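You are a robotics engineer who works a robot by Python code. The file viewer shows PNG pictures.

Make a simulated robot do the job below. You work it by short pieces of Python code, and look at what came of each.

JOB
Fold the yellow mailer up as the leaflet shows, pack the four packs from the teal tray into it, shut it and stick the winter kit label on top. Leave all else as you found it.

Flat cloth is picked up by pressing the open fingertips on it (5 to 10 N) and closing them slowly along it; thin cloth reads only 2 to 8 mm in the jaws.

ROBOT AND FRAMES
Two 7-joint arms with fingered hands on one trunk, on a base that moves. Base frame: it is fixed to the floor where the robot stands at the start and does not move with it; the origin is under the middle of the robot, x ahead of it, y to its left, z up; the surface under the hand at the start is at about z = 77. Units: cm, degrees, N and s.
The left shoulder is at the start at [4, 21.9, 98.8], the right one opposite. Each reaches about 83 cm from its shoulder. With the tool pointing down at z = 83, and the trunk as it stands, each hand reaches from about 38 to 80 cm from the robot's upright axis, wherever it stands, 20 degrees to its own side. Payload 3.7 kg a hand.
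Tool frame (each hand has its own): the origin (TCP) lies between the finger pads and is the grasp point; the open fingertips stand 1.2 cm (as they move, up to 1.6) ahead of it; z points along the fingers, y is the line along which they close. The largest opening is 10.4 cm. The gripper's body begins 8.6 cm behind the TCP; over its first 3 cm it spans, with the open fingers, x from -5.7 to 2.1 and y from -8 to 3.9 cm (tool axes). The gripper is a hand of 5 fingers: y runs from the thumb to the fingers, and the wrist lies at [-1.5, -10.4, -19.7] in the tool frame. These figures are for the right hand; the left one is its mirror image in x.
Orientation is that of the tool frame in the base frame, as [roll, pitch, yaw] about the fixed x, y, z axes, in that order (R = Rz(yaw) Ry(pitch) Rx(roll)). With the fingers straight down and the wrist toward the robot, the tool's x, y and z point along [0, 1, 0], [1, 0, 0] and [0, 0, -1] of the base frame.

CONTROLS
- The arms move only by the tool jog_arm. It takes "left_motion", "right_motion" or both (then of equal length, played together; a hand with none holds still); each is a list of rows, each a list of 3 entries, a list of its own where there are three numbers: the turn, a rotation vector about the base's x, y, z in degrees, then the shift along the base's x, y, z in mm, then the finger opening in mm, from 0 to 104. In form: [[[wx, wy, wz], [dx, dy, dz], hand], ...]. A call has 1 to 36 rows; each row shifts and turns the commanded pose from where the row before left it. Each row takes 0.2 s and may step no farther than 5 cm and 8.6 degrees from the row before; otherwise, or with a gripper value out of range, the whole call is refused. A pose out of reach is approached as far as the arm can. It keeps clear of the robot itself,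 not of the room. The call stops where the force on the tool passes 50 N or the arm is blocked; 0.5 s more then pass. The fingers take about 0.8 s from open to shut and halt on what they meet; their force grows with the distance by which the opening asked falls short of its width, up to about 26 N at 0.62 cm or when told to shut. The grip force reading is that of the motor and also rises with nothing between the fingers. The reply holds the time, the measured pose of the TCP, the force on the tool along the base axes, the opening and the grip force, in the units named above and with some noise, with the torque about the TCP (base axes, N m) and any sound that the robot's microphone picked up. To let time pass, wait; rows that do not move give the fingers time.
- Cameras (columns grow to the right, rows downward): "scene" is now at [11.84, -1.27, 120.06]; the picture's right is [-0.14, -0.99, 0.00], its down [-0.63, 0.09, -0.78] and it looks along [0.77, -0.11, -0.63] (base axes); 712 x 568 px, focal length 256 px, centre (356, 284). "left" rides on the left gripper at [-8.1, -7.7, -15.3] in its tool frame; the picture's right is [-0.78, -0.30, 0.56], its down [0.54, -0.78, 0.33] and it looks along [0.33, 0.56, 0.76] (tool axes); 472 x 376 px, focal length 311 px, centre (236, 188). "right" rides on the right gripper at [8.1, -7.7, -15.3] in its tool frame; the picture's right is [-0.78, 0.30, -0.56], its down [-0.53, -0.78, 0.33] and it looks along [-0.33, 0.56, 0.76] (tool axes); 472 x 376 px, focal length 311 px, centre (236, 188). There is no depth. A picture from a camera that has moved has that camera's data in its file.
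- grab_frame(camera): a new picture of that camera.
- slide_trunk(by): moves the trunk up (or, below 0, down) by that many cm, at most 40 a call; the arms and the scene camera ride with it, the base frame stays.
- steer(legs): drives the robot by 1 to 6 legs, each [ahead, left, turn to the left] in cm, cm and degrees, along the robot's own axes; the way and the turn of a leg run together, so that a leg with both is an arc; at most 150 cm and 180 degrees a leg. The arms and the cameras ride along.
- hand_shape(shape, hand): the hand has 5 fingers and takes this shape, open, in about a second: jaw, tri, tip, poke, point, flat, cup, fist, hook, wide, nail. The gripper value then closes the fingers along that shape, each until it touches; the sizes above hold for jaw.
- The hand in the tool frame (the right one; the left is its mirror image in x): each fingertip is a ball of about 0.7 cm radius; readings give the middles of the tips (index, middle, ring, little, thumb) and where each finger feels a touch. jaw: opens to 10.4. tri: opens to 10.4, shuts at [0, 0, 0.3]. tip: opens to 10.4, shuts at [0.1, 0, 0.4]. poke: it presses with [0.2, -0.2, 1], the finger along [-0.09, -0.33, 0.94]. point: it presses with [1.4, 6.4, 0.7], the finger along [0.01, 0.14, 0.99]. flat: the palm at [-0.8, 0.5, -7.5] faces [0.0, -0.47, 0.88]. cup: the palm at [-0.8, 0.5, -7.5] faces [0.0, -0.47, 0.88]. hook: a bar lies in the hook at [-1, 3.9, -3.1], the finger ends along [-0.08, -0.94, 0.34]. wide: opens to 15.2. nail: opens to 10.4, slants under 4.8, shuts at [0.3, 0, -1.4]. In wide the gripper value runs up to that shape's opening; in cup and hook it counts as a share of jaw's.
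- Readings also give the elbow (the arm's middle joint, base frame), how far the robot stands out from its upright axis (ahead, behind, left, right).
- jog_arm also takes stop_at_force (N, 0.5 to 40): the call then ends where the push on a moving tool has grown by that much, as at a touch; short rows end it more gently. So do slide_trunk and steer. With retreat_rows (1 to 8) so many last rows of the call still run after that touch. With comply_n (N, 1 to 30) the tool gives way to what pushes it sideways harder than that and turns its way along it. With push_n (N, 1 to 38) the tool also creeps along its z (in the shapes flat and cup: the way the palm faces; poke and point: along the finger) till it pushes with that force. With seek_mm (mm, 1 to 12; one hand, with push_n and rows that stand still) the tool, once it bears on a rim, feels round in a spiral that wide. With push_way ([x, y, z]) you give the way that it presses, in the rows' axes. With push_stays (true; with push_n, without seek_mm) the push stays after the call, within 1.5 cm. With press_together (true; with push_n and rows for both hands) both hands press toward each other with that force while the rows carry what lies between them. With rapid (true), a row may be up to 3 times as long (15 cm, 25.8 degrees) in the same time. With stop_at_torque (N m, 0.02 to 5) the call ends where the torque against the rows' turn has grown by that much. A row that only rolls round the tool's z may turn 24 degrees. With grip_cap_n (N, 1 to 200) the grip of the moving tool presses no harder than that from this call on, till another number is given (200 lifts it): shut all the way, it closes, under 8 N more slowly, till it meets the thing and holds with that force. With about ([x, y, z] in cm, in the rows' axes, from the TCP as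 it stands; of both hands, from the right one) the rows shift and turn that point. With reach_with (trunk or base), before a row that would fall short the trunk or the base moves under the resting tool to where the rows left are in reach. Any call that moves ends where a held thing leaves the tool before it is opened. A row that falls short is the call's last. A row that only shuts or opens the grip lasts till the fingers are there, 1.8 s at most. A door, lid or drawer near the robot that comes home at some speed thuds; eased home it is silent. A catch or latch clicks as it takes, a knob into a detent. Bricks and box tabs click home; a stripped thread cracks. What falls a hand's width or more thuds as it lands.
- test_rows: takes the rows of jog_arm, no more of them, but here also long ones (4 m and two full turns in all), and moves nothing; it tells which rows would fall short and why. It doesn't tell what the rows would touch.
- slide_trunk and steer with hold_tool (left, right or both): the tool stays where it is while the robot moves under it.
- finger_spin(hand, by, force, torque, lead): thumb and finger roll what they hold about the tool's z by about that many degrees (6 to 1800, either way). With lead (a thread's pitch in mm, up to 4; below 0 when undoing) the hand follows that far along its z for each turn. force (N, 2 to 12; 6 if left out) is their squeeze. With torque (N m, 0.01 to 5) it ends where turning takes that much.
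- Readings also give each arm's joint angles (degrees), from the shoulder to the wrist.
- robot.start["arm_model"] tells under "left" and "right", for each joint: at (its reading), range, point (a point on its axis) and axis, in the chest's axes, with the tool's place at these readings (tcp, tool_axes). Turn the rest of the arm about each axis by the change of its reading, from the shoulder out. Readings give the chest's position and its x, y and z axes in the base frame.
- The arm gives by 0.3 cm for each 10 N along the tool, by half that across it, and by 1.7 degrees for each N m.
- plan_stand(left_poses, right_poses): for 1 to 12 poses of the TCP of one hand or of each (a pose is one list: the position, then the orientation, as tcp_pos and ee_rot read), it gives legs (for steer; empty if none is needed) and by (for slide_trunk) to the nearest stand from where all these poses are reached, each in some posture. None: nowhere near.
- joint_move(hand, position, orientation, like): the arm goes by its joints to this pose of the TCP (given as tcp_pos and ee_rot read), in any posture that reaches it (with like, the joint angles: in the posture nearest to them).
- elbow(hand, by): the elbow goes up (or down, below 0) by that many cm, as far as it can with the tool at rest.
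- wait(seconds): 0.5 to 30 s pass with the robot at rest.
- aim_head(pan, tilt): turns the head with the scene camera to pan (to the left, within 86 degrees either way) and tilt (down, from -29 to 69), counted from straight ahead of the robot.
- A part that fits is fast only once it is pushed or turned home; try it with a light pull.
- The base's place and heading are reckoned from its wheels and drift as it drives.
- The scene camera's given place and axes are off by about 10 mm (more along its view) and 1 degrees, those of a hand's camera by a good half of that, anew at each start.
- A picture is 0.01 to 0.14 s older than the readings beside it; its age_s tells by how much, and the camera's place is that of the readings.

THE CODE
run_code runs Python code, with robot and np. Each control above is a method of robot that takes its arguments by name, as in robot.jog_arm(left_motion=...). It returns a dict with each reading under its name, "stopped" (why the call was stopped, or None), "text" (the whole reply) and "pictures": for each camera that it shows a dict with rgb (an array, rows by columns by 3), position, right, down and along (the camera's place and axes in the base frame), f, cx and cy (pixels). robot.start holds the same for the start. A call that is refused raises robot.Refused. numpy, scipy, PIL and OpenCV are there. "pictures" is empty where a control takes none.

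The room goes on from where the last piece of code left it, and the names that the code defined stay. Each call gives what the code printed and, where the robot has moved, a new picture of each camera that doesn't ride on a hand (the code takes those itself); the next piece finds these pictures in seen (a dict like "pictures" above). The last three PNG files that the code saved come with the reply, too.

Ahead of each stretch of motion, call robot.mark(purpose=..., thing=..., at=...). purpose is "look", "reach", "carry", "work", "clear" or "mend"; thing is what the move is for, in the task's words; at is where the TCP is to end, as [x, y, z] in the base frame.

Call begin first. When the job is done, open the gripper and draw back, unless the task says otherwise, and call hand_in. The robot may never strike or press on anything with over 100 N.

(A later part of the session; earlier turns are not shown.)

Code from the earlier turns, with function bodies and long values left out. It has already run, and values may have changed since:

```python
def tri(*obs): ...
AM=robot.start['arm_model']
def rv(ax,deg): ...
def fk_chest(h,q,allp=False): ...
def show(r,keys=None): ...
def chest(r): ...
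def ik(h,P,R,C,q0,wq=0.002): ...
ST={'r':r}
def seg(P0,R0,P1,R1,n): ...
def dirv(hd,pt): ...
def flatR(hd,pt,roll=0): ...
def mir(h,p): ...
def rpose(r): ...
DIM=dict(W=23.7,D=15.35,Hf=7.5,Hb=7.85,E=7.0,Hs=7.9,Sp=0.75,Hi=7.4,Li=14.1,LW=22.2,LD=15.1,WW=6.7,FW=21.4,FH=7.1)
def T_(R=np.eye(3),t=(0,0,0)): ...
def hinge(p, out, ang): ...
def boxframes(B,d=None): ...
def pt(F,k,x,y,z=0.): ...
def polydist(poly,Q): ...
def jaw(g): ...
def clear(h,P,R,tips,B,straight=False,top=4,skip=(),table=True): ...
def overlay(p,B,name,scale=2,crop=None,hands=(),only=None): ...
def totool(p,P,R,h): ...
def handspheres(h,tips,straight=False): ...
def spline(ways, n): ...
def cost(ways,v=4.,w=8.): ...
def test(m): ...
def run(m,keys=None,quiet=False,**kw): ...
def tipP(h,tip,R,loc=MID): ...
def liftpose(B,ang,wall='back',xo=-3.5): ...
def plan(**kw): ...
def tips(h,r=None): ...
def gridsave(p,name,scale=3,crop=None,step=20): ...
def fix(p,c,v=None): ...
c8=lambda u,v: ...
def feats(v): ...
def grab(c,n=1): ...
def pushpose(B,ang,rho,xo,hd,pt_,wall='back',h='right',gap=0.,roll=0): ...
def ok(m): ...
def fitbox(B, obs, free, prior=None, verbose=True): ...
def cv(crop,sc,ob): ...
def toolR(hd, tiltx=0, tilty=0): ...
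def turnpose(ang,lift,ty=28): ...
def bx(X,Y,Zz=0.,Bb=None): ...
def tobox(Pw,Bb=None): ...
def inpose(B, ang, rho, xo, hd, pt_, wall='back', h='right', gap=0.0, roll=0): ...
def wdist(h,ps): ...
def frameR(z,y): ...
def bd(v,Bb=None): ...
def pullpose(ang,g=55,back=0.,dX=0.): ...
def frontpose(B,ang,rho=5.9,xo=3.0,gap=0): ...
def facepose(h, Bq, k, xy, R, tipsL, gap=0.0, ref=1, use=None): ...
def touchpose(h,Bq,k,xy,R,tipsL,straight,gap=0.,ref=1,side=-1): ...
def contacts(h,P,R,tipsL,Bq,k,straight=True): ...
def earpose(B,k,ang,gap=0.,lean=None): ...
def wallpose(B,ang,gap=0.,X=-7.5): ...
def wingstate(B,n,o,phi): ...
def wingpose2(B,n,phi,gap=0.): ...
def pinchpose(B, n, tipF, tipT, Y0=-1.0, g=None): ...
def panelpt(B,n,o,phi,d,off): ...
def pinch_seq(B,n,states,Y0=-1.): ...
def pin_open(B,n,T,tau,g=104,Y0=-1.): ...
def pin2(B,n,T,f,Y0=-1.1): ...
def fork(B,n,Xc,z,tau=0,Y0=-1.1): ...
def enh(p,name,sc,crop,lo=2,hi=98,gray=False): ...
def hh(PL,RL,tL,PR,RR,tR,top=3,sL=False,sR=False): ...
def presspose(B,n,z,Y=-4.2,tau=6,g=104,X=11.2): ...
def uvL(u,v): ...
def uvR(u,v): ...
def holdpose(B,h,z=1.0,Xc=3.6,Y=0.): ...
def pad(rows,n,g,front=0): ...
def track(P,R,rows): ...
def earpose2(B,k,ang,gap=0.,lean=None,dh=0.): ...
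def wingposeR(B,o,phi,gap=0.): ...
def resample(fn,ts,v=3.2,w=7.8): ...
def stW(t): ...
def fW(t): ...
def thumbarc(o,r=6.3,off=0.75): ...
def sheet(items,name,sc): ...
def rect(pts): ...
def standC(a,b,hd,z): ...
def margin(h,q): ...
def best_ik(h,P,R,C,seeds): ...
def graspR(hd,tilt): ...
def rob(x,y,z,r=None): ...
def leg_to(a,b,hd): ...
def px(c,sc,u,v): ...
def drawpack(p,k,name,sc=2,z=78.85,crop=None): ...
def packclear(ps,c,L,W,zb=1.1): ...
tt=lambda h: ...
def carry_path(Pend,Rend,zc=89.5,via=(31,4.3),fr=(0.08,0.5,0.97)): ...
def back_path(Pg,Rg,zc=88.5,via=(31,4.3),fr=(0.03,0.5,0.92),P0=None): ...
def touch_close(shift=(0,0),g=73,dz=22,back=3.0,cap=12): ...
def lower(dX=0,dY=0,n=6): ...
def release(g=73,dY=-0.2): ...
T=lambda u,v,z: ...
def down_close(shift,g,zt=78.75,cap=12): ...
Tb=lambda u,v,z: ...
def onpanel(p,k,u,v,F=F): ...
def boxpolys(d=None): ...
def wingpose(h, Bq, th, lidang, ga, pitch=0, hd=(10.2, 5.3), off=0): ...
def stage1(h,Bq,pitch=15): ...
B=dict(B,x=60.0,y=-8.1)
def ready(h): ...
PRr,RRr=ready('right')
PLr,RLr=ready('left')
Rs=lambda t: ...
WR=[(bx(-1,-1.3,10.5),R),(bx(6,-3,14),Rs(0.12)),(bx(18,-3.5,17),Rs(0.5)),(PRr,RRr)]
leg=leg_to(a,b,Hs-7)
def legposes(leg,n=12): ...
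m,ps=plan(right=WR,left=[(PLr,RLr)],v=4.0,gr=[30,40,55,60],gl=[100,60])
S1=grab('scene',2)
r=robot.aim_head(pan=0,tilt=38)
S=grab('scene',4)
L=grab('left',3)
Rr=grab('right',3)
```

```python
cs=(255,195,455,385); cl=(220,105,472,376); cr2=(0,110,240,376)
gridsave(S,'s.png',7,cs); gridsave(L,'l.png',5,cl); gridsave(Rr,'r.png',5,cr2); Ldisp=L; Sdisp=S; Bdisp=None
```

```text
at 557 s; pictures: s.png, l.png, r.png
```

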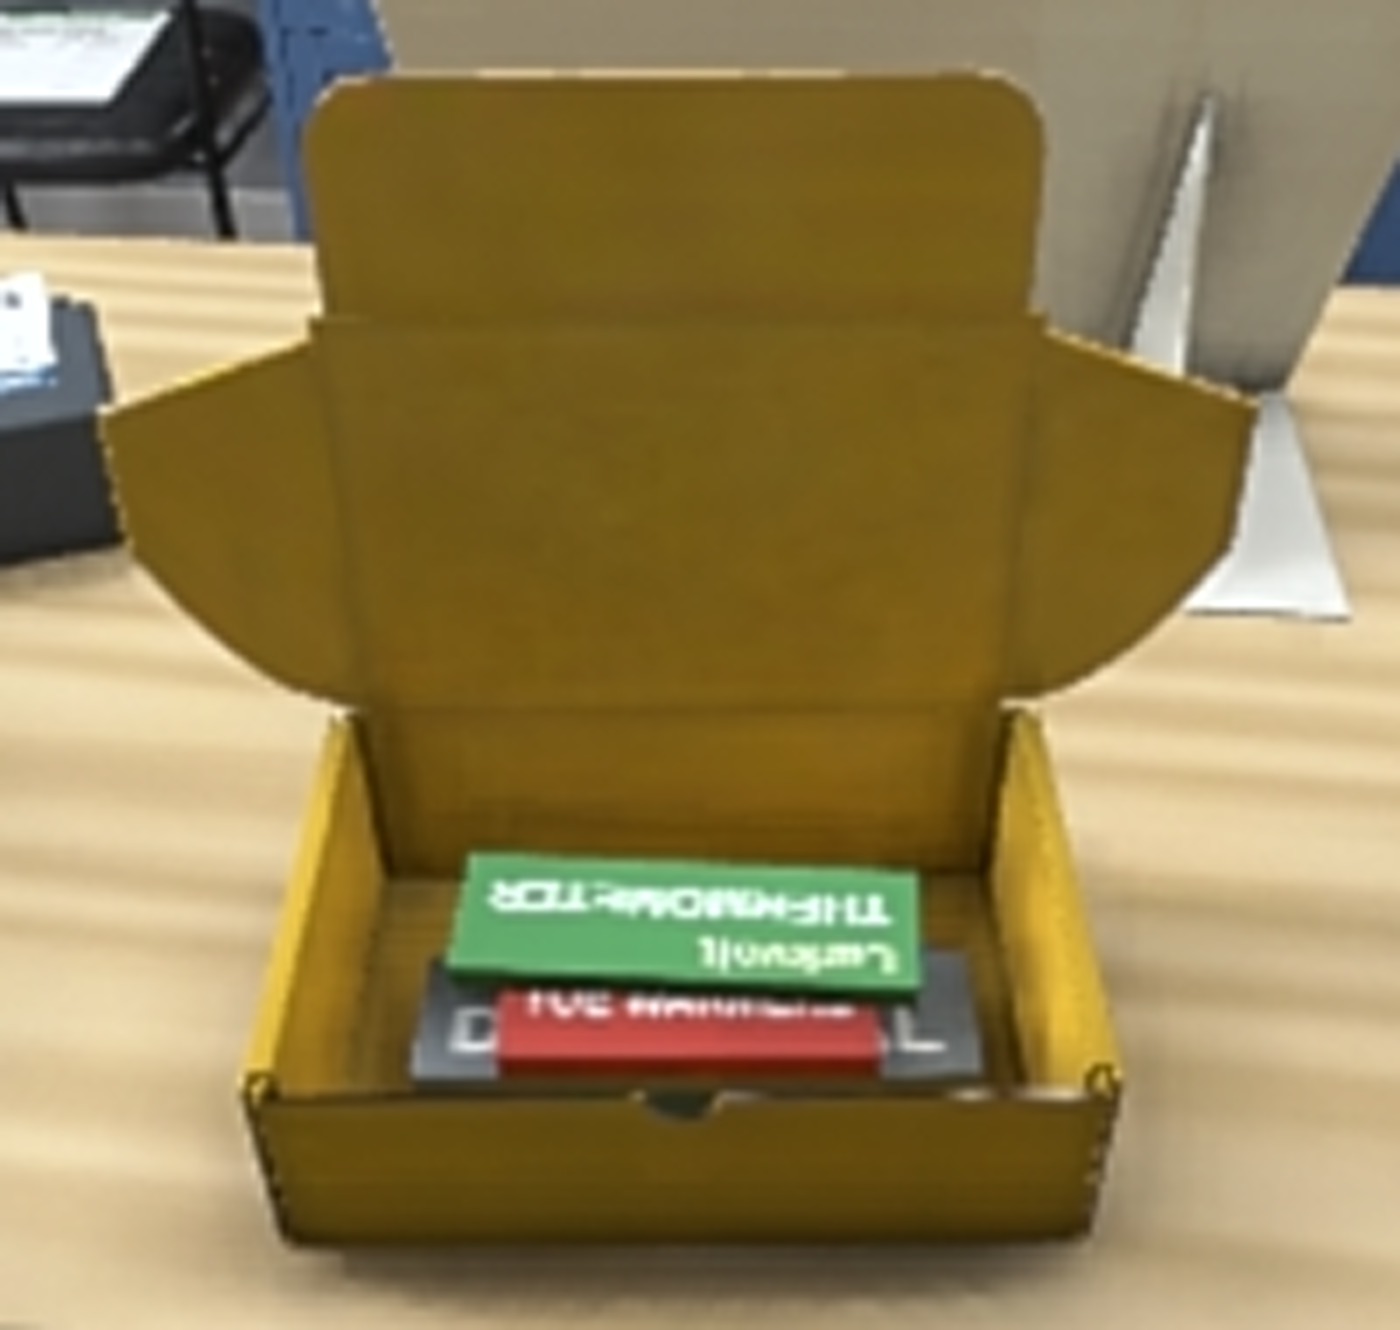

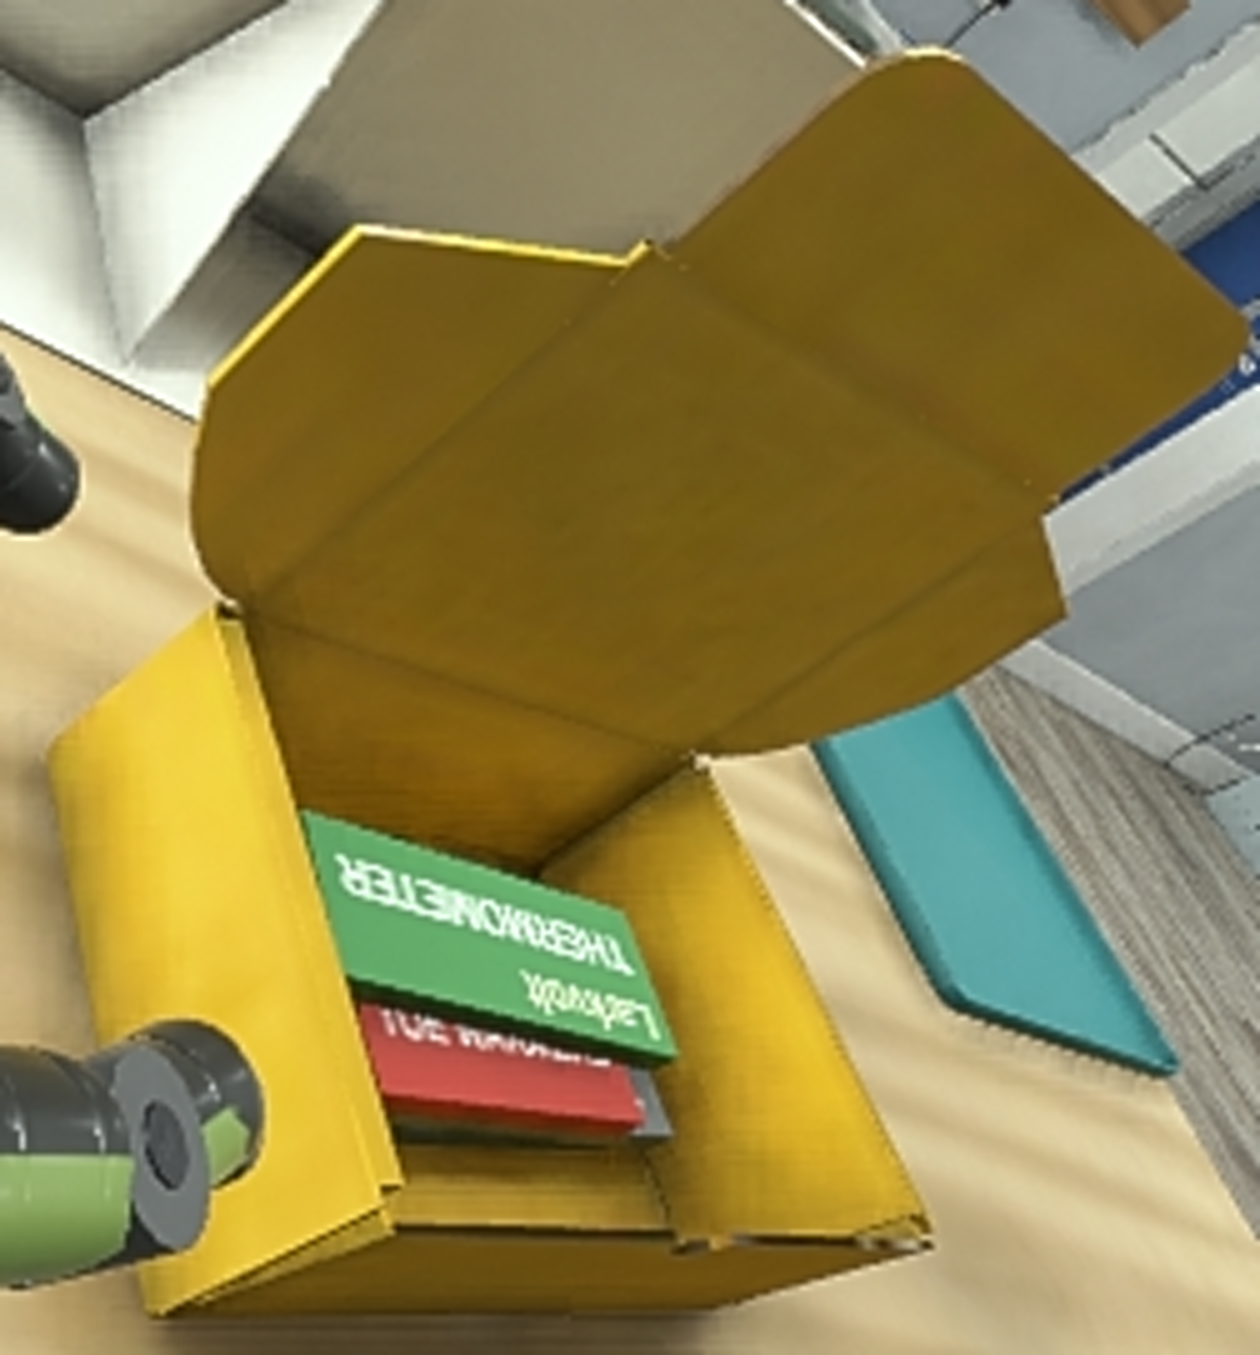

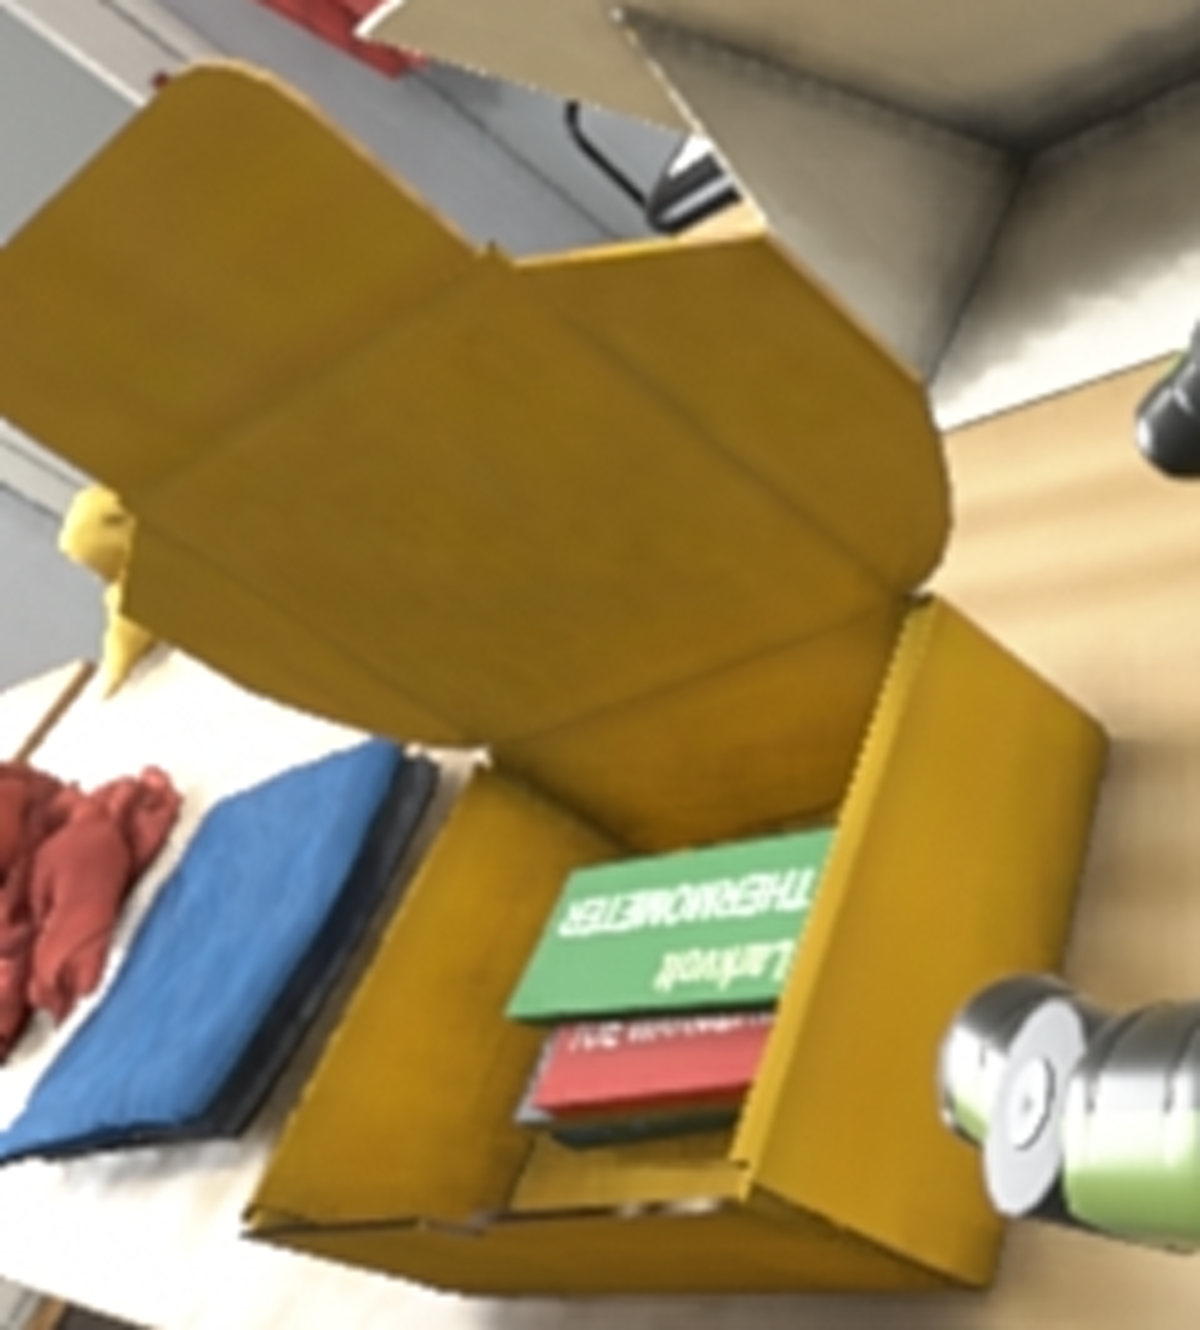

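```python
oS=cv(cs,7,{('wL',11.55,6.7):(102,412),('wR',-11.55,6.7):(1258,402),('lid',-11.2,14.9):(310,317),('lid',11.2,14.9):(1046,315),('base',-11.95,-7.8):(283,1245),('base',11.95,-7.8):(1088,1240),('front',11.8,7.7):(250,1100),('front',-11.8,7.7):(1118,1098)})
oL=cv(cl,5,{('wL',11.55,6.7):(360,230),('wL',6.1,6.7):(208,385),('wR',-11.55,6.7):(1067,614),('lid',-11.2,14.9):(647,242),('lid',11.2,14.9):(1058,500),('base',-11.95,-7.8):(152,1315),('base',-11.95,7.8):(48,752),('front',11.8,7.7):(390,1228),('front',-11.8,7.7):(932,1245)})
oR=cv(cr2,5,{('wR',-11.55,6.7):(768,236),('wR',-6.1,6.7):(922,385),('wL',11.55,6.7):(122,612),('lid',11.2,14.9):(493,245),('base',11.95,-7.8):(990,1288),('base',11.95,7.8):(1110,735),('front',-11.8,7.7):(745,1200),('front',11.8,7.7):(243,1235)})
Bn=fitbox(B,[(S,oS),(L,oL),(Rr,oR)],['x','y','z','yaw','back','front','lid','wR','wL'])
for k in oS:
    o=[(p,*ob[k]) for p,ob in ((S,oS),(L,oL),(Rr,oR)) if k in ob]
    if len(o)>1:
        X,e=tri(*o); print(k,tobox(X,Bn).round(2),tobox(pt(boxframes(Bn),*k),Bn).round(2),e)
overlay(S,Bn,'s.png',7,cs); overlay(L,Bn,'l.png',5,cl); overlay(Rr,Bn,'r.png',5,cr2)
```

```text
{'x': 59.47, 'y': -6.75, 'z': 77.3, 'yaw': -78.07, 'back': 91.14, 'front': 86.93, 'lid': -4.19, 'wR': 0.36, 'wL': -2.41} res [0.3 0.6 1.3 0.9 0.5 0.1 2.  0.6 2.2 0.8 0.1 0.  1.6 0.4 0.4 0.8 0.6 0.9 1.2 0.2 1.7 0.8 0.5 0.8 0.1 0.6 0.4 1.1 0.1 2.  0.2 1.2 1.8 2.3 0.  0.2 1.2
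 1.1 0.8 1.3 0.8 0.1 0.1 1.8 0.1 0.1 0.5 1.7 0.8 2.1]
('wL', 11.55, 6.7) [-17.79   8.65  19.55] [-17.89   8.54  19.52] [0.19, 0.21, 0.19]
('wR', -11.55, 6.7) [17.81  8.09 19.7 ] [17.9   8.21 19.53] [0.3, 0.27, 0.22]
('lid', -11.2, 14.9) [-11.1    8.5   22.78] [-11.2    8.43  22.88] [0.09, 0.09]
('lid', 11.2, 14.9) [10.98  8.47 22.76] [11.2   8.43 22.88] [0.23, 0.21, 0.21]
('base', -11.95, -7.8) [-12.42  -7.98   0.45] [-11.95  -7.8    0.  ] [0.1, 0.1]
('base', 11.95, -7.8) [11.91 -7.62 -0.02] [11.95 -7.8   0.  ] [0.13, 0.13]
('front', 11.8, 7.7) [-12.04  -8.11   7.7 ] [-11.8   -8.21   7.69] [0.14, 0.3, 0.32]
('front', -11.8, 7.7) [11.82 -8.35  7.75] [11.8  -8.21  7.69] [0.17, 0.34, 0.38]
at 557 s; pictures: s.png, l.png, r.png
```

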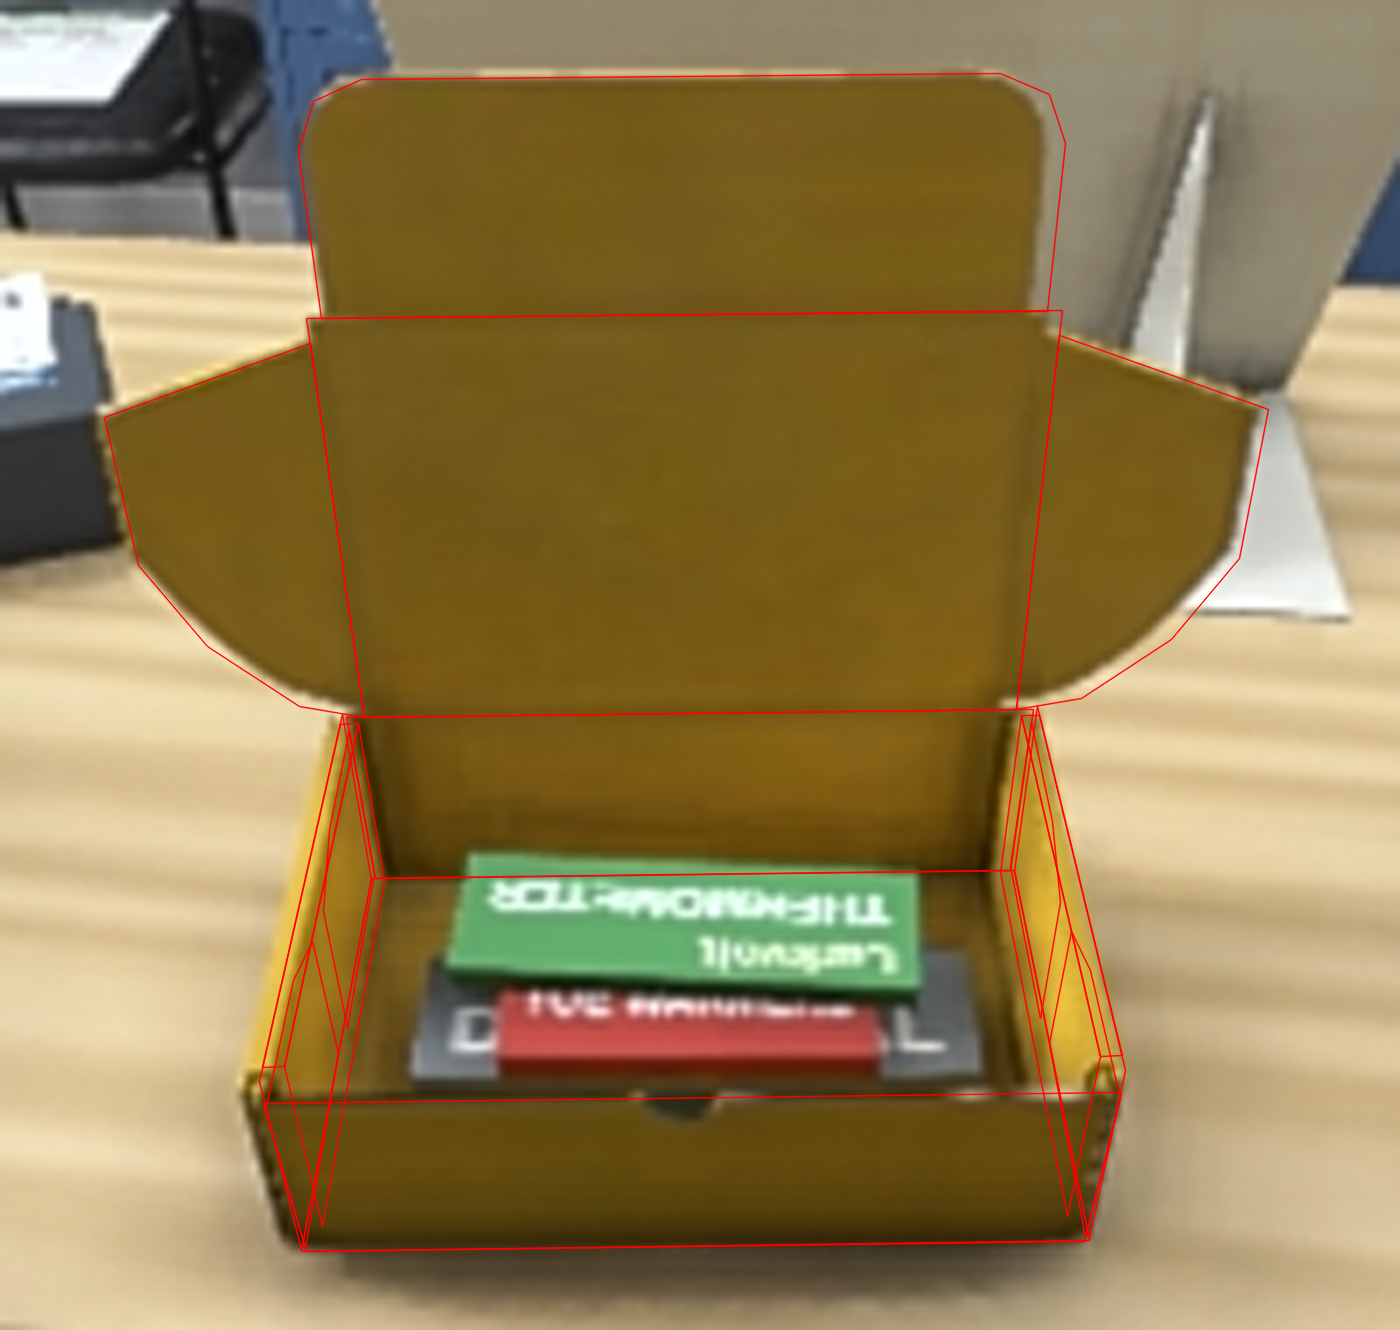

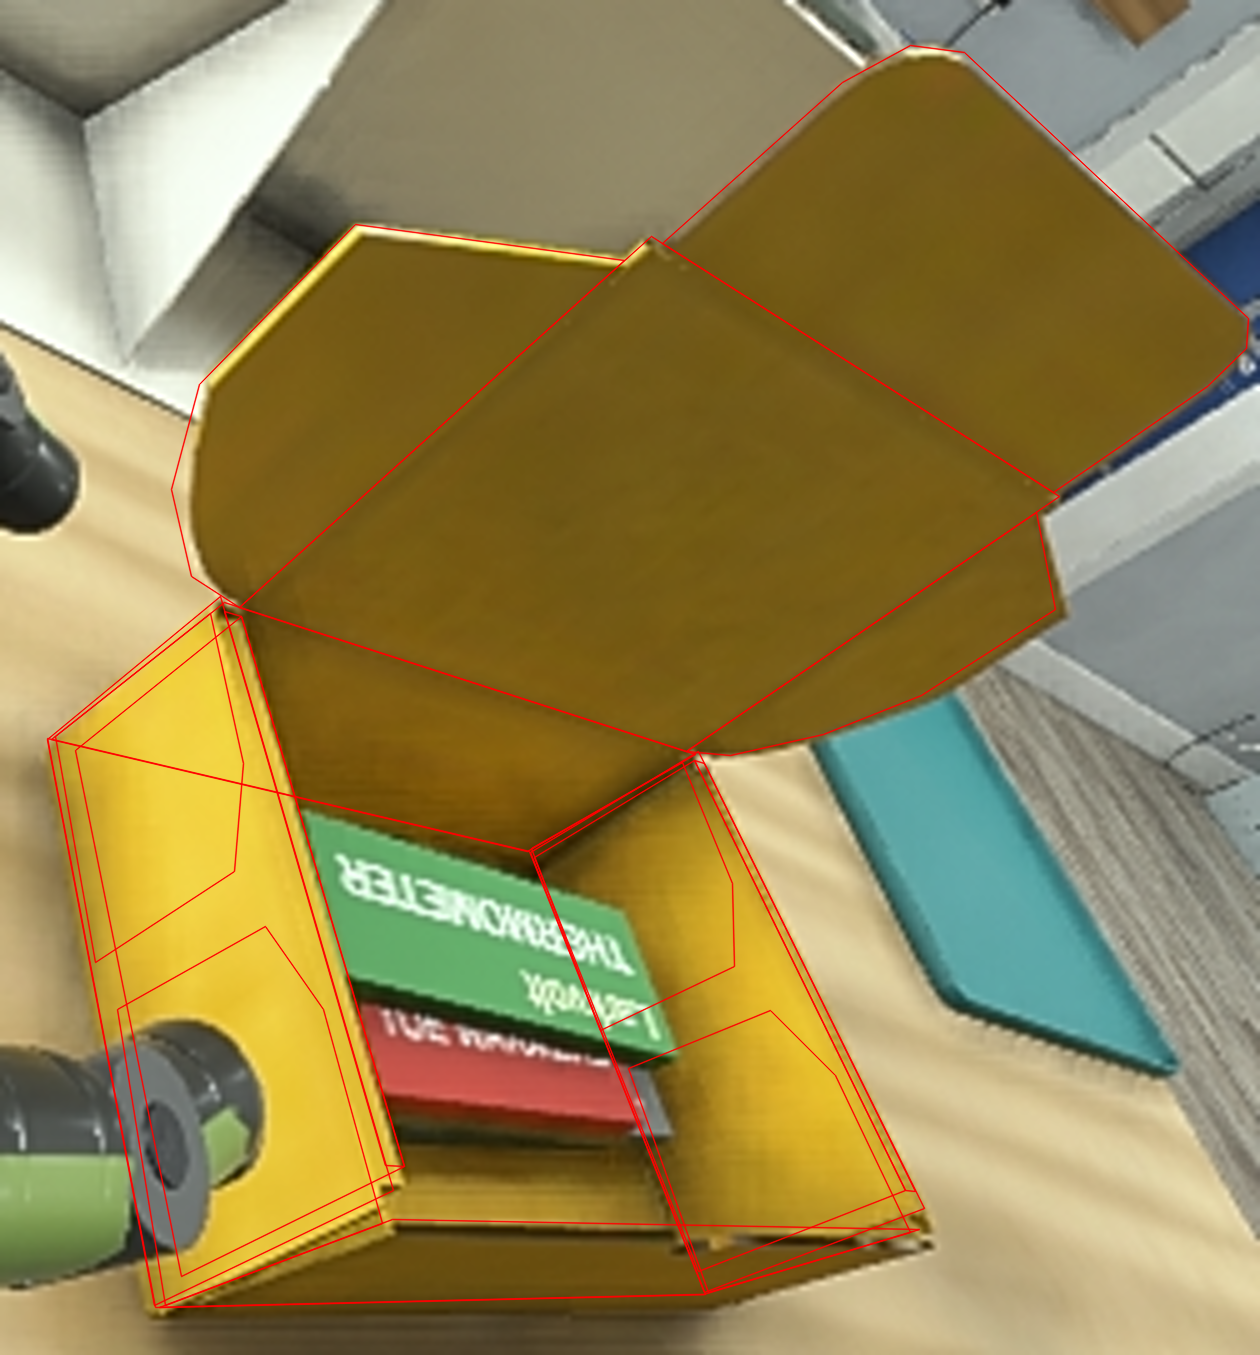

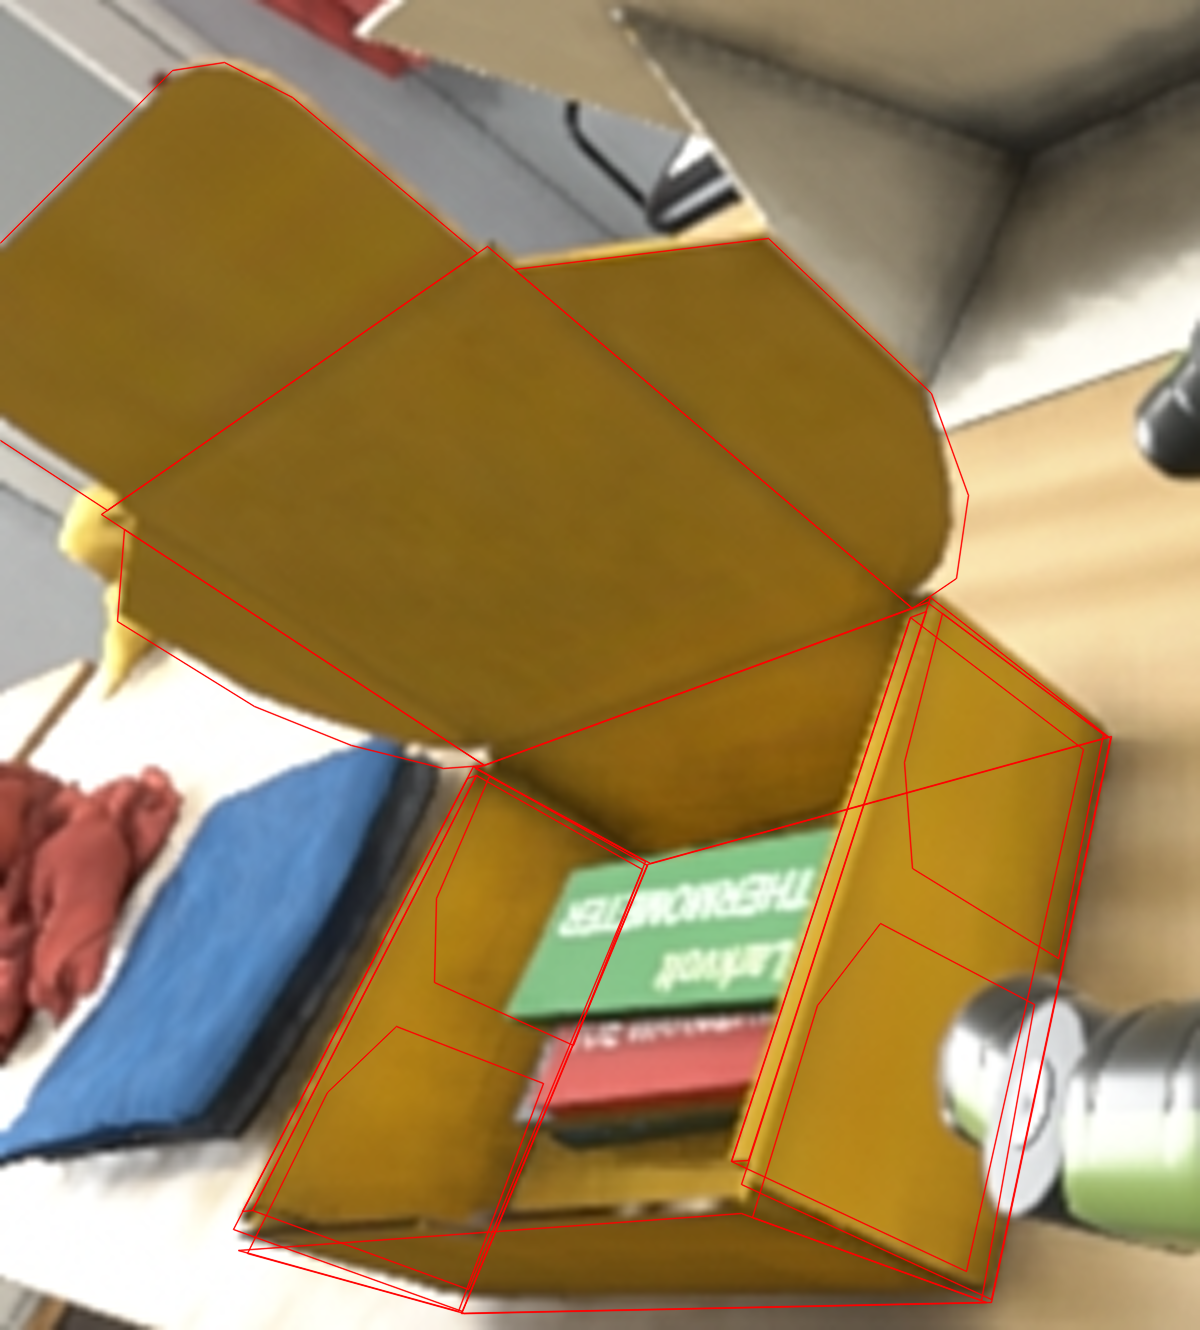

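```python
DIM['LW']=22.1; DIM['FW']=21.2
WING=[(0.5,0),(14.1,0),(11.55,6.75),(6.2,6.75),(3.4,4.8),(1.2,2.2)]
rk=lambda o:{((k[0],np.sign(k[1])*11.05,k[2]) if k[0]=='lid' else (k[0],k[1],6.75) if k[0][0]=='w' else k):v for k,v in o.items()}
B=fitbox(dict(Bn,wR=0,wL=0,lid=0,back=88),[(S,rk(oS)),(L,rk(oL)),(Rr,rk(oR))],['x','y','z','yaw','back','front'])
Bdisp=dict(B)
def full(h,pitch=15,gas=(10,25,40,52,62,66)):
    out=[wingpose(h,B,th,0,ga,pitch) for th,ga in zip((0,15,35,55,75,95),gas)]
    out+=[wingpose(h,B,95,l,gas[-1],pitch-l*0.3) for l in (15,30,45)]
    return out
for pitch in (15,30):
    m,ps=plan(left=full('left',pitch),right=full('right',pitch),gl=60,gr=60,v=4.5)
    print(pitch,len(ps['left']),robot.test_rows(**m)['text'][:900])
```

```text
{'x': 59.47, 'y': -6.72, 'z': 77.29, 'yaw': -78.21, 'back': 88.32, 'front': 86.83} res [0.6 0.8 0.7 0.7 0.2 0.  1.3 0.6 2.1 0.7 0.  0.2 1.5 0.4 0.2 0.6 0.  0.2 0.8 0.1 2.3 1.3 0.8 0.7 0.2 0.8 0.1 1.2 0.2 2.1 0.  1.3 1.9 2.  0.1 0.  1.2
 0.3 1.  1.6 1.2 0.4 0.1 2.  0.1 0.3 0.7 2.  0.7 2. ]
15 22 left hand would fall short: row 13, 14, 15, 16, 17, 18, 19 (row 13: joint 3, 5 at its end (1 is at the shoulder); short by 0.4 cm and 3.0 degrees; another posture of the arm reaches the last pose; with reach_with the robot looks for a place from which the rows are in reach)
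right hand would fall short: row 2, 14, 15, 16, 17, 18, 19 (row 2: joint 3, 5 at its end (1 is at the shoulder); short by 4.4 cm and 0.0 degrees; another posture of the arm reaches the last pose; with reach_with the robot looks for a place from which the rows are in reach)
left fingertips at the last pose, as now bent (base frame): [[55.6, 6.7, 89.7], [55.6, 6.7, 88.0], [55.1, 6.9, 86.4], [54.0, 7.4, 85.0], [53.9, -0.6, 89.1]]
right fingertips at the last pose, as now bent (base frame): [[61.1, -20.8, 89.7], [61.1, -20.8, 88.0], [60.7, -21.0, 86.3], [59.9, -22.0, 84.8], [56.6, -14.7, 89.1]]
30 22 left hand would fall short: row 10, 11, 12, 13, 14, 15, 16, 17, 18 (row 10: joint 3, 5 at its end (1 is at the shoulder); short by 0.5 cm and 4.0 degrees; another posture of the arm reaches the last pose; with reach_with the robot looks for a place from which the rows are in reach)
right hand would fall short: row 11, 12, 13, 14, 15, 16, 17, 18, 19 (row 11: joint 3, 5 at its end (1 is at the shoulder); short by 0.8 cm and 6.0 degrees; another posture of the arm reaches the last pose; with reach_with the robot looks for a place from which the rows are in reach)
left fingertips at the last pose, as now bent (base frame): [[55.7, 6.7, 89.7], [55.2, 6.8, 88.1], [54.4, 7.1, 86.6], [52.9, 7.6, 85.5], [53.9, -0.5, 89.1]]
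right fingertips at the last pose, as now bent (base frame): [[61.2, -20.7, 89.7], [60.8, -21.0, 88.0], [60.1, -21.5, 86.5], [59.0, -22.6, 85.4], [56.6, -14.8, 89.1]]
at 557 s; pictures: scene
```

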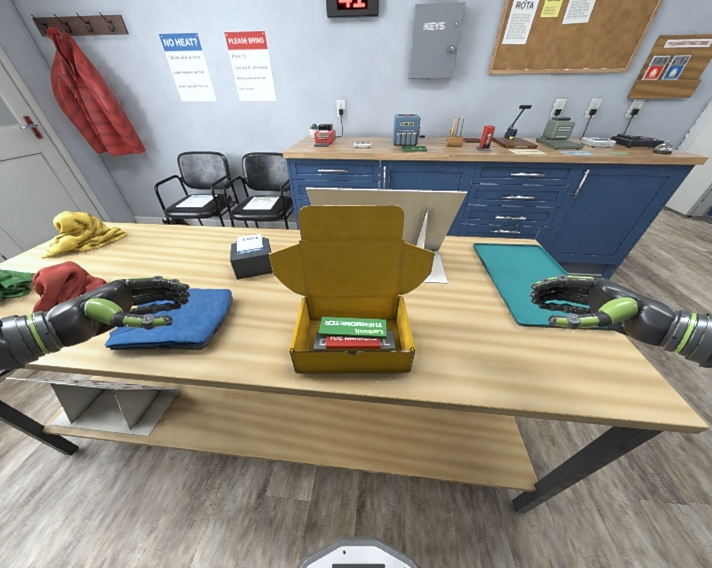

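```python
def fk_all(h,q):
    A=AM[h]; T=np.eye(4); pts=[]
    for i in range(7):
        p=np.array(A['point'][i]); a=np.array(A['axis'][i]); pts.append((T@np.r_[p,1])[:3])
        Rr_=rv(a,q[i]-A['at'][i]); M=np.eye(4); M[:3,:3]=Rr_; M[:3,3]=p-Rr_@p; T=T@M
    return np.array(pts)
def chain(h,W,C,q0,wq=0.004):
    q=np.array(q0,float); Q=[]; E=[]
    for P,R in W:
        q,e,ea=ik(h,P,R,C,q,wq); Q.append(q); E.append(e+0.3*ea)
    return np.array(Q),np.array(E)
def dense(W,v=2.5,w=5): return [W[0]]+spline(W,int(np.ceil(cost(W,v,w))))
c,Rc=chest(ST['r'])
import itertools,time
t0=time.time()
for zc,pitch in itertools.product((104.6,113,121),(15,35,50)):
    gas=(10,25,40,52,60,66 if pitch<30 else 62)
    W=dense(full('right',pitch,gas)); C=(np.r_[c[:2],zc],Rc); out=[]
    for q0 in ([90,80,-100,90,160,-30,0],[60,50,-80,90,130,-30,0],[40,30,-60,90,110,-30,0],[20,20,-30,90,80,-30,0]):
        Q,E=chain('right',W,C,q0); mg=np.array([margin('right',q).min() for q in Q]); st=np.abs(np.diff(Q,axis=0)).max()
        el=lambda q:tobox(C[0]+Rc@fk_all('right',q)[3]).round()
        out.append(f'   mg {mg.min():.0f} err {E.max():.1f} step {st:.0f} q0 {Q[0].round()} qe {Q[-1].round()} el {el(Q[0])} {el(Q[-1])}')
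    print(zc,pitch); print('\n'.join(out))
print(time.time()-t0)
```

```text
104.6 15
   mg 1 err 2.8 step 147 q0 [  90.   59. -100.   94.  163.   -8.    5.] qe [-11. -19. -19. 127. 127.  34. -67.] el [ 49. -30.  27.] [ 11. -52.  -2.]
   mg 1 err 2.8 step 147 q0 [ 83.  60. -90.  94. 138. -10.  28.] qe [-11. -19. -19. 127. 127.  34. -67.] el [ 49. -31.  25.] [ 11. -52.  -2.]
   mg 15 err 0.0 step 23 q0 [ 59.  56. -56.  94. 100. -23.  53.] qe [ 20.  24. -55. 127. -51. -82. 154.] el [ 48. -31.  18.] [ 34. -37.  -0.]
   mg 15 err 0.0 step 11 q0 [ 38.  36. -16.  94.  78. -49.  53.] qe [  2.   7. -35. 127. -57. -60. 137.] el [ 41. -30.   8.] [ 25. -45.  -4.]
104.6 35
   mg 1 err 12.1 step 115 q0 [ 126.   47. -141.   96.  163.   -6.   16.] qe [ 19.  15. -41. 134. 148.  90. -60.] el [ 45. -29.  39.] [ 29. -36.  -1.]
   mg 4 err 0.0 step 15 q0 [ 81.  56. -76.  96.  85. -35.  68.] qe [  66.   36.  -88.  134.   -6. -107.  168.] el [ 48. -29.  25.] [ 40. -24.  16.]
   mg 5 err 0.0 step 11 q0 [ 63.  51. -49.  96.  77. -48.  65.] qe [  48.   34.  -70.  134.  -16. -104.  151.] el [ 46. -29.  19.] [ 38. -27.   9.]
   mg 6 err 0.0 step 8 q0 [ 49.  36. -21.  96.  64. -66.  57.] qe [ 29.  24. -51. 134. -27. -96. 132.] el [ 40. -27.  12.] [ 34. -33.   2.]
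104.6 50
   mg 1 err 0.0 step 14 q0 [ 111.   51. -111.   95.   89.  -34.   72.] qe [  86.   34.  -97.  132.   23. -108.  171.] el [ 46. -28.  35.] [ 39. -21.  25.]
   mg 5 err 0.0 step 10 q0 [ 88.  52. -77.  95.  77. -50.  69.] qe [  80.   34.  -91.  132.   20. -110.  167.] el [ 46. -27.  27.] [ 39. -21.  23.]
   mg 1 err 0.0 step 9 q0 [ 71.  47. -53.  95.  69. -62.  65.] qe [  68.   33.  -79.  132.   12. -113.  156.] el [ 45. -26.  21.] [ 38. -22.  18.]
   mg 1 err 0.0 step 16 q0 [ 57.  34. -27.  95.  56. -78.  56.] qe [  68.   33.  -79.  132.   12. -113.  156.] el [ 39. -24.  14.] [ 38. -22.  18.]
113 15
   mg 1 err 0.5 step 48 q0 [ 66.  57. -81.  89. 163.  -9.  -8.] qe [ 34.  32. -81. 116. 130.  92.   0.] el [ 48. -30.  28.] [ 38. -32.  13.]
   mg 1 err 0.5 step 48 q0 [ 60.  56. -72.  89. 141. -11.  12.] qe [ 34.  32. -81. 116. 130.  92.   0.] el [ 48. -31.  26.] [ 38. -32.  13.]
   mg 20 err 0.0 step 31 q0 [ 50.  53. -57.  89. 117. -17.  30.] qe [ -9.   2. -29. 116. -72. -44. 152.] el [ 47. -32.  23.] [ 22. -51.   4.]
   mg 1 err 0.0 step 20 q0 [ 30.  34. -18.  89.  84. -41.  39.] qe [-17. -22. -11. 116. -72. -17. 135.] el [ 40. -33.  14.] [ 10. -55.   7.]
113 35
   mg 1 err 6.9 step 137 q0 [ 108.   50. -131.   94.  163.   -1.    5.] qe [ -7.  -7. -22. 125. 138.  54. -76.] el [ 46. -27.  41.] [ 17. -50.   4.]
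   mg 13 err 0.0 step 17 q0 [ 68.  55. -73.  94.  80. -27.  65.] qe [ 38.  35. -75. 125. -27. -94. 159.] el [ 47. -30.  29.] [ 39. -31.  15.]
   mg 16 err 0.0 step 12 q0 [ 51.  49. -47.  94.  73. -40.  59.] qe [ 23.  29. -58. 125. -34. -86. 146.] el [ 45. -30.  23.] [ 36. -36.  10.]
   mg 17 err 0.0 step 8 q0 [ 38.  34. -20.  94.  63. -58.  50.] qe [  6.  15. -39. 125. -40. -73. 128.] el [ 40. -30.  16.] [ 29. -43.   5.]
113 50
   mg 1 err 0.0 step 13 q0 [ 91.  53. -97.  95.  73. -33.  76.] qe [  71.   34. -100.  126.    7. -104.  171.] el [ 46. -27.  36.] [ 38. -22.  27.]
   mg 7 err 0.0 step 11 q0 [ 73.  52. -72.  95.  68. -44.  70.] qe [  57.   34.  -85.  126.   -2. -105.  159.] el [ 46. -28.  30.] [ 39. -25.  21.]
   mg 4 err 0.0 step 9 q0 [ 58.  46. -50.  95.  62. -55.  63.] qe [  41.   31.  -68.  126.  -12. -103.  144.] el [ 44. -28.  25.] [ 37. -29.  15.]
   mg 4 err 0.0 step 7 q0 [ 45.  32. -24.  96.  52. -71.  52.] qe [ 23.  21. -49. 126. -24. -97. 124.] el [ 39. -27.  18.] [ 32. -35.   9.]
121 15
   mg 1 err 0.0 step 9 q0 [ 49.  50. -67.  80. 163. -14. -20.] qe [ 16.  26. -67. 101. 115.  76.   5.] el [ 46. -31.  30.] [ 35. -39.  16.]
   mg 11 err 0.0 step 10 q0 [ 43.  48. -57.  80. 143. -16.  -4.] qe [ 26.  29. -79. 101. 121.  85.  10.] el [ 45. -32.  28.] [ 36. -35.  18.]
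   mg 11 err 0.0 step 16 q0 [ 36.  44. -45.  80. 122. -21.  10.] qe [ 34.  30. -90. 101. 127.  91.  14.] el [ 43. -33.  25.] [ 36. -32.  20.]
   mg 1 err 0.6 step 28 q0 [ 25.  30. -18.  80.  93. -38.  21.] qe [-13.  -3. -22. 102. -90. -33. 171.] el [ 38. -34.  20.] [ 20. -53.  12.]
121 35
   mg 1 err 3.6 step 149 q0 [  87.   51. -115.   89.  158.    0.   -2.] qe [-16. -21.  -9. 114. 137.  28. -83.] el [ 46. -27.  42.] [ 10. -54.  15.]
   mg 19 err 0.0 step 22 q0 [ 59.  52. -73.  88.  80. -19.  57.] qe [ 13.  27. -56. 114. -44. -74. 153.] el [ 46. -30.  33.] [ 35. -40.  16.]
   mg 26 err 0.0 step 15 q0 [ 43.  46. -48.  89.  74. -31.  51.] qe [  2.  18. -42. 114. -48. -63. 142.] el [ 44. -31.  28.] [ 31. -45.  13.]
   mg 18 err 0.0 step 9 q0 [ 30.  32. -20.  89.  64. -49.  41.] qe [-10.  -2. -23. 114. -51. -44. 123.] el [ 39. -33.  21.] [ 21. -52.  12.]
121 50
   mg 10 err 0.0 step 12 q0 [ 73.  51. -86.  92.  62. -30.  75.] qe [ 47.  33. -87. 117. -12. -96. 162.] el [ 46. -27.  37.] [ 38. -28.  25.]
   mg 13 err 0.0 step 11 q0 [ 60.  49. -67.  92.  61. -39.  67.] qe [ 35.  32. -74. 117. -19. -93. 151.] el [ 45. -28.  33.] [ 37. -31.  21.]
   mg 14 err 0.0 step 9 q0 [ 47.  43. -47.  92.  57. -48.  59.] qe [ 22.  26. -58. 117. -27. -88. 139.] el [ 43. -29.  28.] [ 35. -36.  17.]
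   mg 19 err 0.0 step 7 q0 [ 36.  30. -23.  92.  48. -62.  46.] qe [  6.  13. -39. 117. -36. -77. 120.] el [ 38. -30.  22.] [ 28. -43.  13.]
39.737040281295776
at 557 s; pictures: none, as the robot has not moved
```

```python
robot.mark(purpose='reach',thing='lid wings of the mailer',at=wingpose('right',B,0,0,10,35)[0].round(1).tolist())
r=robot.slide_trunk(by=16,hold_tool='both'); ST['r']=r; show(r); print(r['left_elbow'],r['right_elbow'])
for pitch in (30,35,40):
    m,ps=plan(left=full('left',pitch,(10,25,40,52,60,63)),right=full('right',pitch,(10,25,40,52,60,63)),gl=60,gr=60,v=4.5)
    print(pitch,len(ps['left']),robot.test_rows(**m)['text'][:500])
```

```text
time: 559.2 | left_tcp_pos: [46.37, 20.95, 96.76] | left_ee_rot: [179.6, 74.9, 110.7] | left_ft_force: [0.3, -0.2, -0.6] | left_moment: [0.03, -0.02, 0.03] | left_gripper_width: 6.11 | left_finger_force: 0.1 | left_joint angles: [128.0, 98.9, -140.7, 110.5, 163.8, -26.8, -8.3] | left hand out of reach, approached as far as the arm can: row 1 | right_tcp_pos: [58.66, -39.91, 96.4] | right_ee_rot: [179.7, -74.9, 91.5] | right_ft_force: [0.2, -0.2, 1.0] | right_moment: [0.0, -0.01, -0.02] | right_gripper_width: 5.94 | right_finger_force: 0.1 | right_joint angles: [130.0, 99.4, -142.7, 108.3, 164.2, -28.9, -9.2] | robot x, y, heading: [9.31, -17.72, 11.2] | chest position: [9.13, -17.54, 109.45] | stops so far: 1, the hardest at 53 N
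[0.91, 35.45, 105.99] [21.72, -69.69, 105.75]
30 22 left hand would fall short: row 1, 2, 3, 4, 5, 15, 16, 17, 18, 19, 20, 21, 22 (row 1: joint 3, 5 at its end (1 is at the shoulder); short by 3.3 cm and 1.0 degrees; another posture of the arm reaches the last pose; with reach_with the robot looks for a place from which the rows are in reach)
right hand would fall short: row 1, 2, 3, 4, 5, 6, 16, 17, 18, 19, 20, 22 (row 1: joint 3, 5 at its end (1 is at the shoulder); short by 3.6 cm and 1.0 degrees; another posture of the arm reaches the last po
35 22 left hand would fall short: row 1, 2, 3, 4, 16, 17, 18, 19, 20, 21 (row 1: joint 3, 5 at its end (1 is at the shoulder); short by 3.1 cm and 2.0 degrees; another posture of the arm reaches the last pose; with reach_with the robot looks for a place from which the rows are in reach)
right hand would fall short: row 1, 2, 3, 4, 5, 16, 17, 18, 19, 20, 21 (row 1: joint 3, 5 at its end (1 is at the shoulder); short by 3.6 cm and 2.0 degrees; another posture of the arm reaches the last pose; with reach
40 22 left hand would fall short: row 1, 2, 3, 20, 21, 22 (row 1: joint 3, 5 at its end (1 is at the shoulder); short by 3.0 cm and 2.0 degrees; another posture of the arm reaches the last pose; with reach_with the robot looks for a place from which the rows are in reach)
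right hand would fall short: row 1, 2, 3, 4, 17, 18, 19, 20, 21, 22 (row 1: joint 3, 5 at its end (1 is at the shoulder); short by 3.6 cm and 2.0 degrees; another posture of the arm reaches the last pose; with reach_with the robot lo
at 559 s; pictures: scene
```

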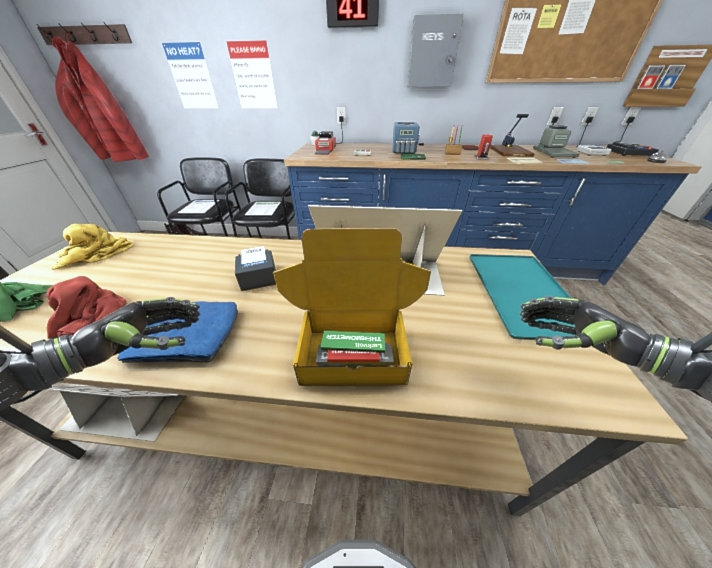

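```python
c,Rc=chest(ST['r']); C2=(np.r_[c[:2],121.0],Rc)
PRE={}
for h in ('right','left'):
    P,R=wingpose(h,B,0,0,8,35); s=1 if h=='right' else -1
    Pp=P+bd([s*6.0,-0.6,2.2])
    q1,e,ea=ik(h,Pp,R,C2,np.array([43,46,-48,92,74,-31,51.]),0.004)
    q0=np.array(ST['r'][h+'_joint angles']); PRE[h]=(Pp,R,q1); print(h,q1.round(),e,ea)
    out=[]
    for t in np.linspace(0,1,9):
        p,rr=fk_chest(h,q0+(q1-q0)*t); Pw=C2[0]+Rc@p; out.append((tobox(Pw).round().tolist(),clear(h,Pw,Rc@rr,mir(h,jaw(104)),B,top=1)[0][0]))
    print(out)
```

```text
right [ 42.  51. -41.  86.  91. -37.  34.] 0.0018028428201299531 0.01230720905677261
[([33.0, -8.0, 31.0], 20.6), ([33.0, -6.0, 30.0], 20.0), ([32.0, -4.0, 30.0], 18.3), ([30.0, -2.0, 29.0], 15.7), ([28.0, 0.0, 29.0], 12.7), ([25.0, 3.0, 27.0], 9.8), ([23.0, 5.0, 26.0], 7.5), ([22.0, 6.0, 24.0], 6.4), ([23.0, 8.0, 21.0], 6.6)]
left [ 39.  53. -39.  86.  93. -37.  33.] 0.0019478436613833327 0.013328994216514598
[([-30.0, -7.0, 31.0], 18.7), ([-30.0, -6.0, 31.0], 18.0), ([-29.0, -4.0, 30.0], 16.3), ([-28.0, -2.0, 30.0], 14.0), ([-26.0, 1.0, 29.0], 11.4), ([-24.0, 3.0, 28.0], 9.0), ([-22.0, 5.0, 26.0], 7.2), ([-22.0, 6.0, 24.0], 6.2), ([-23.0, 8.0, 21.0], 6.5)]
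at 559 s; pictures: none, as the robot has not moved
```

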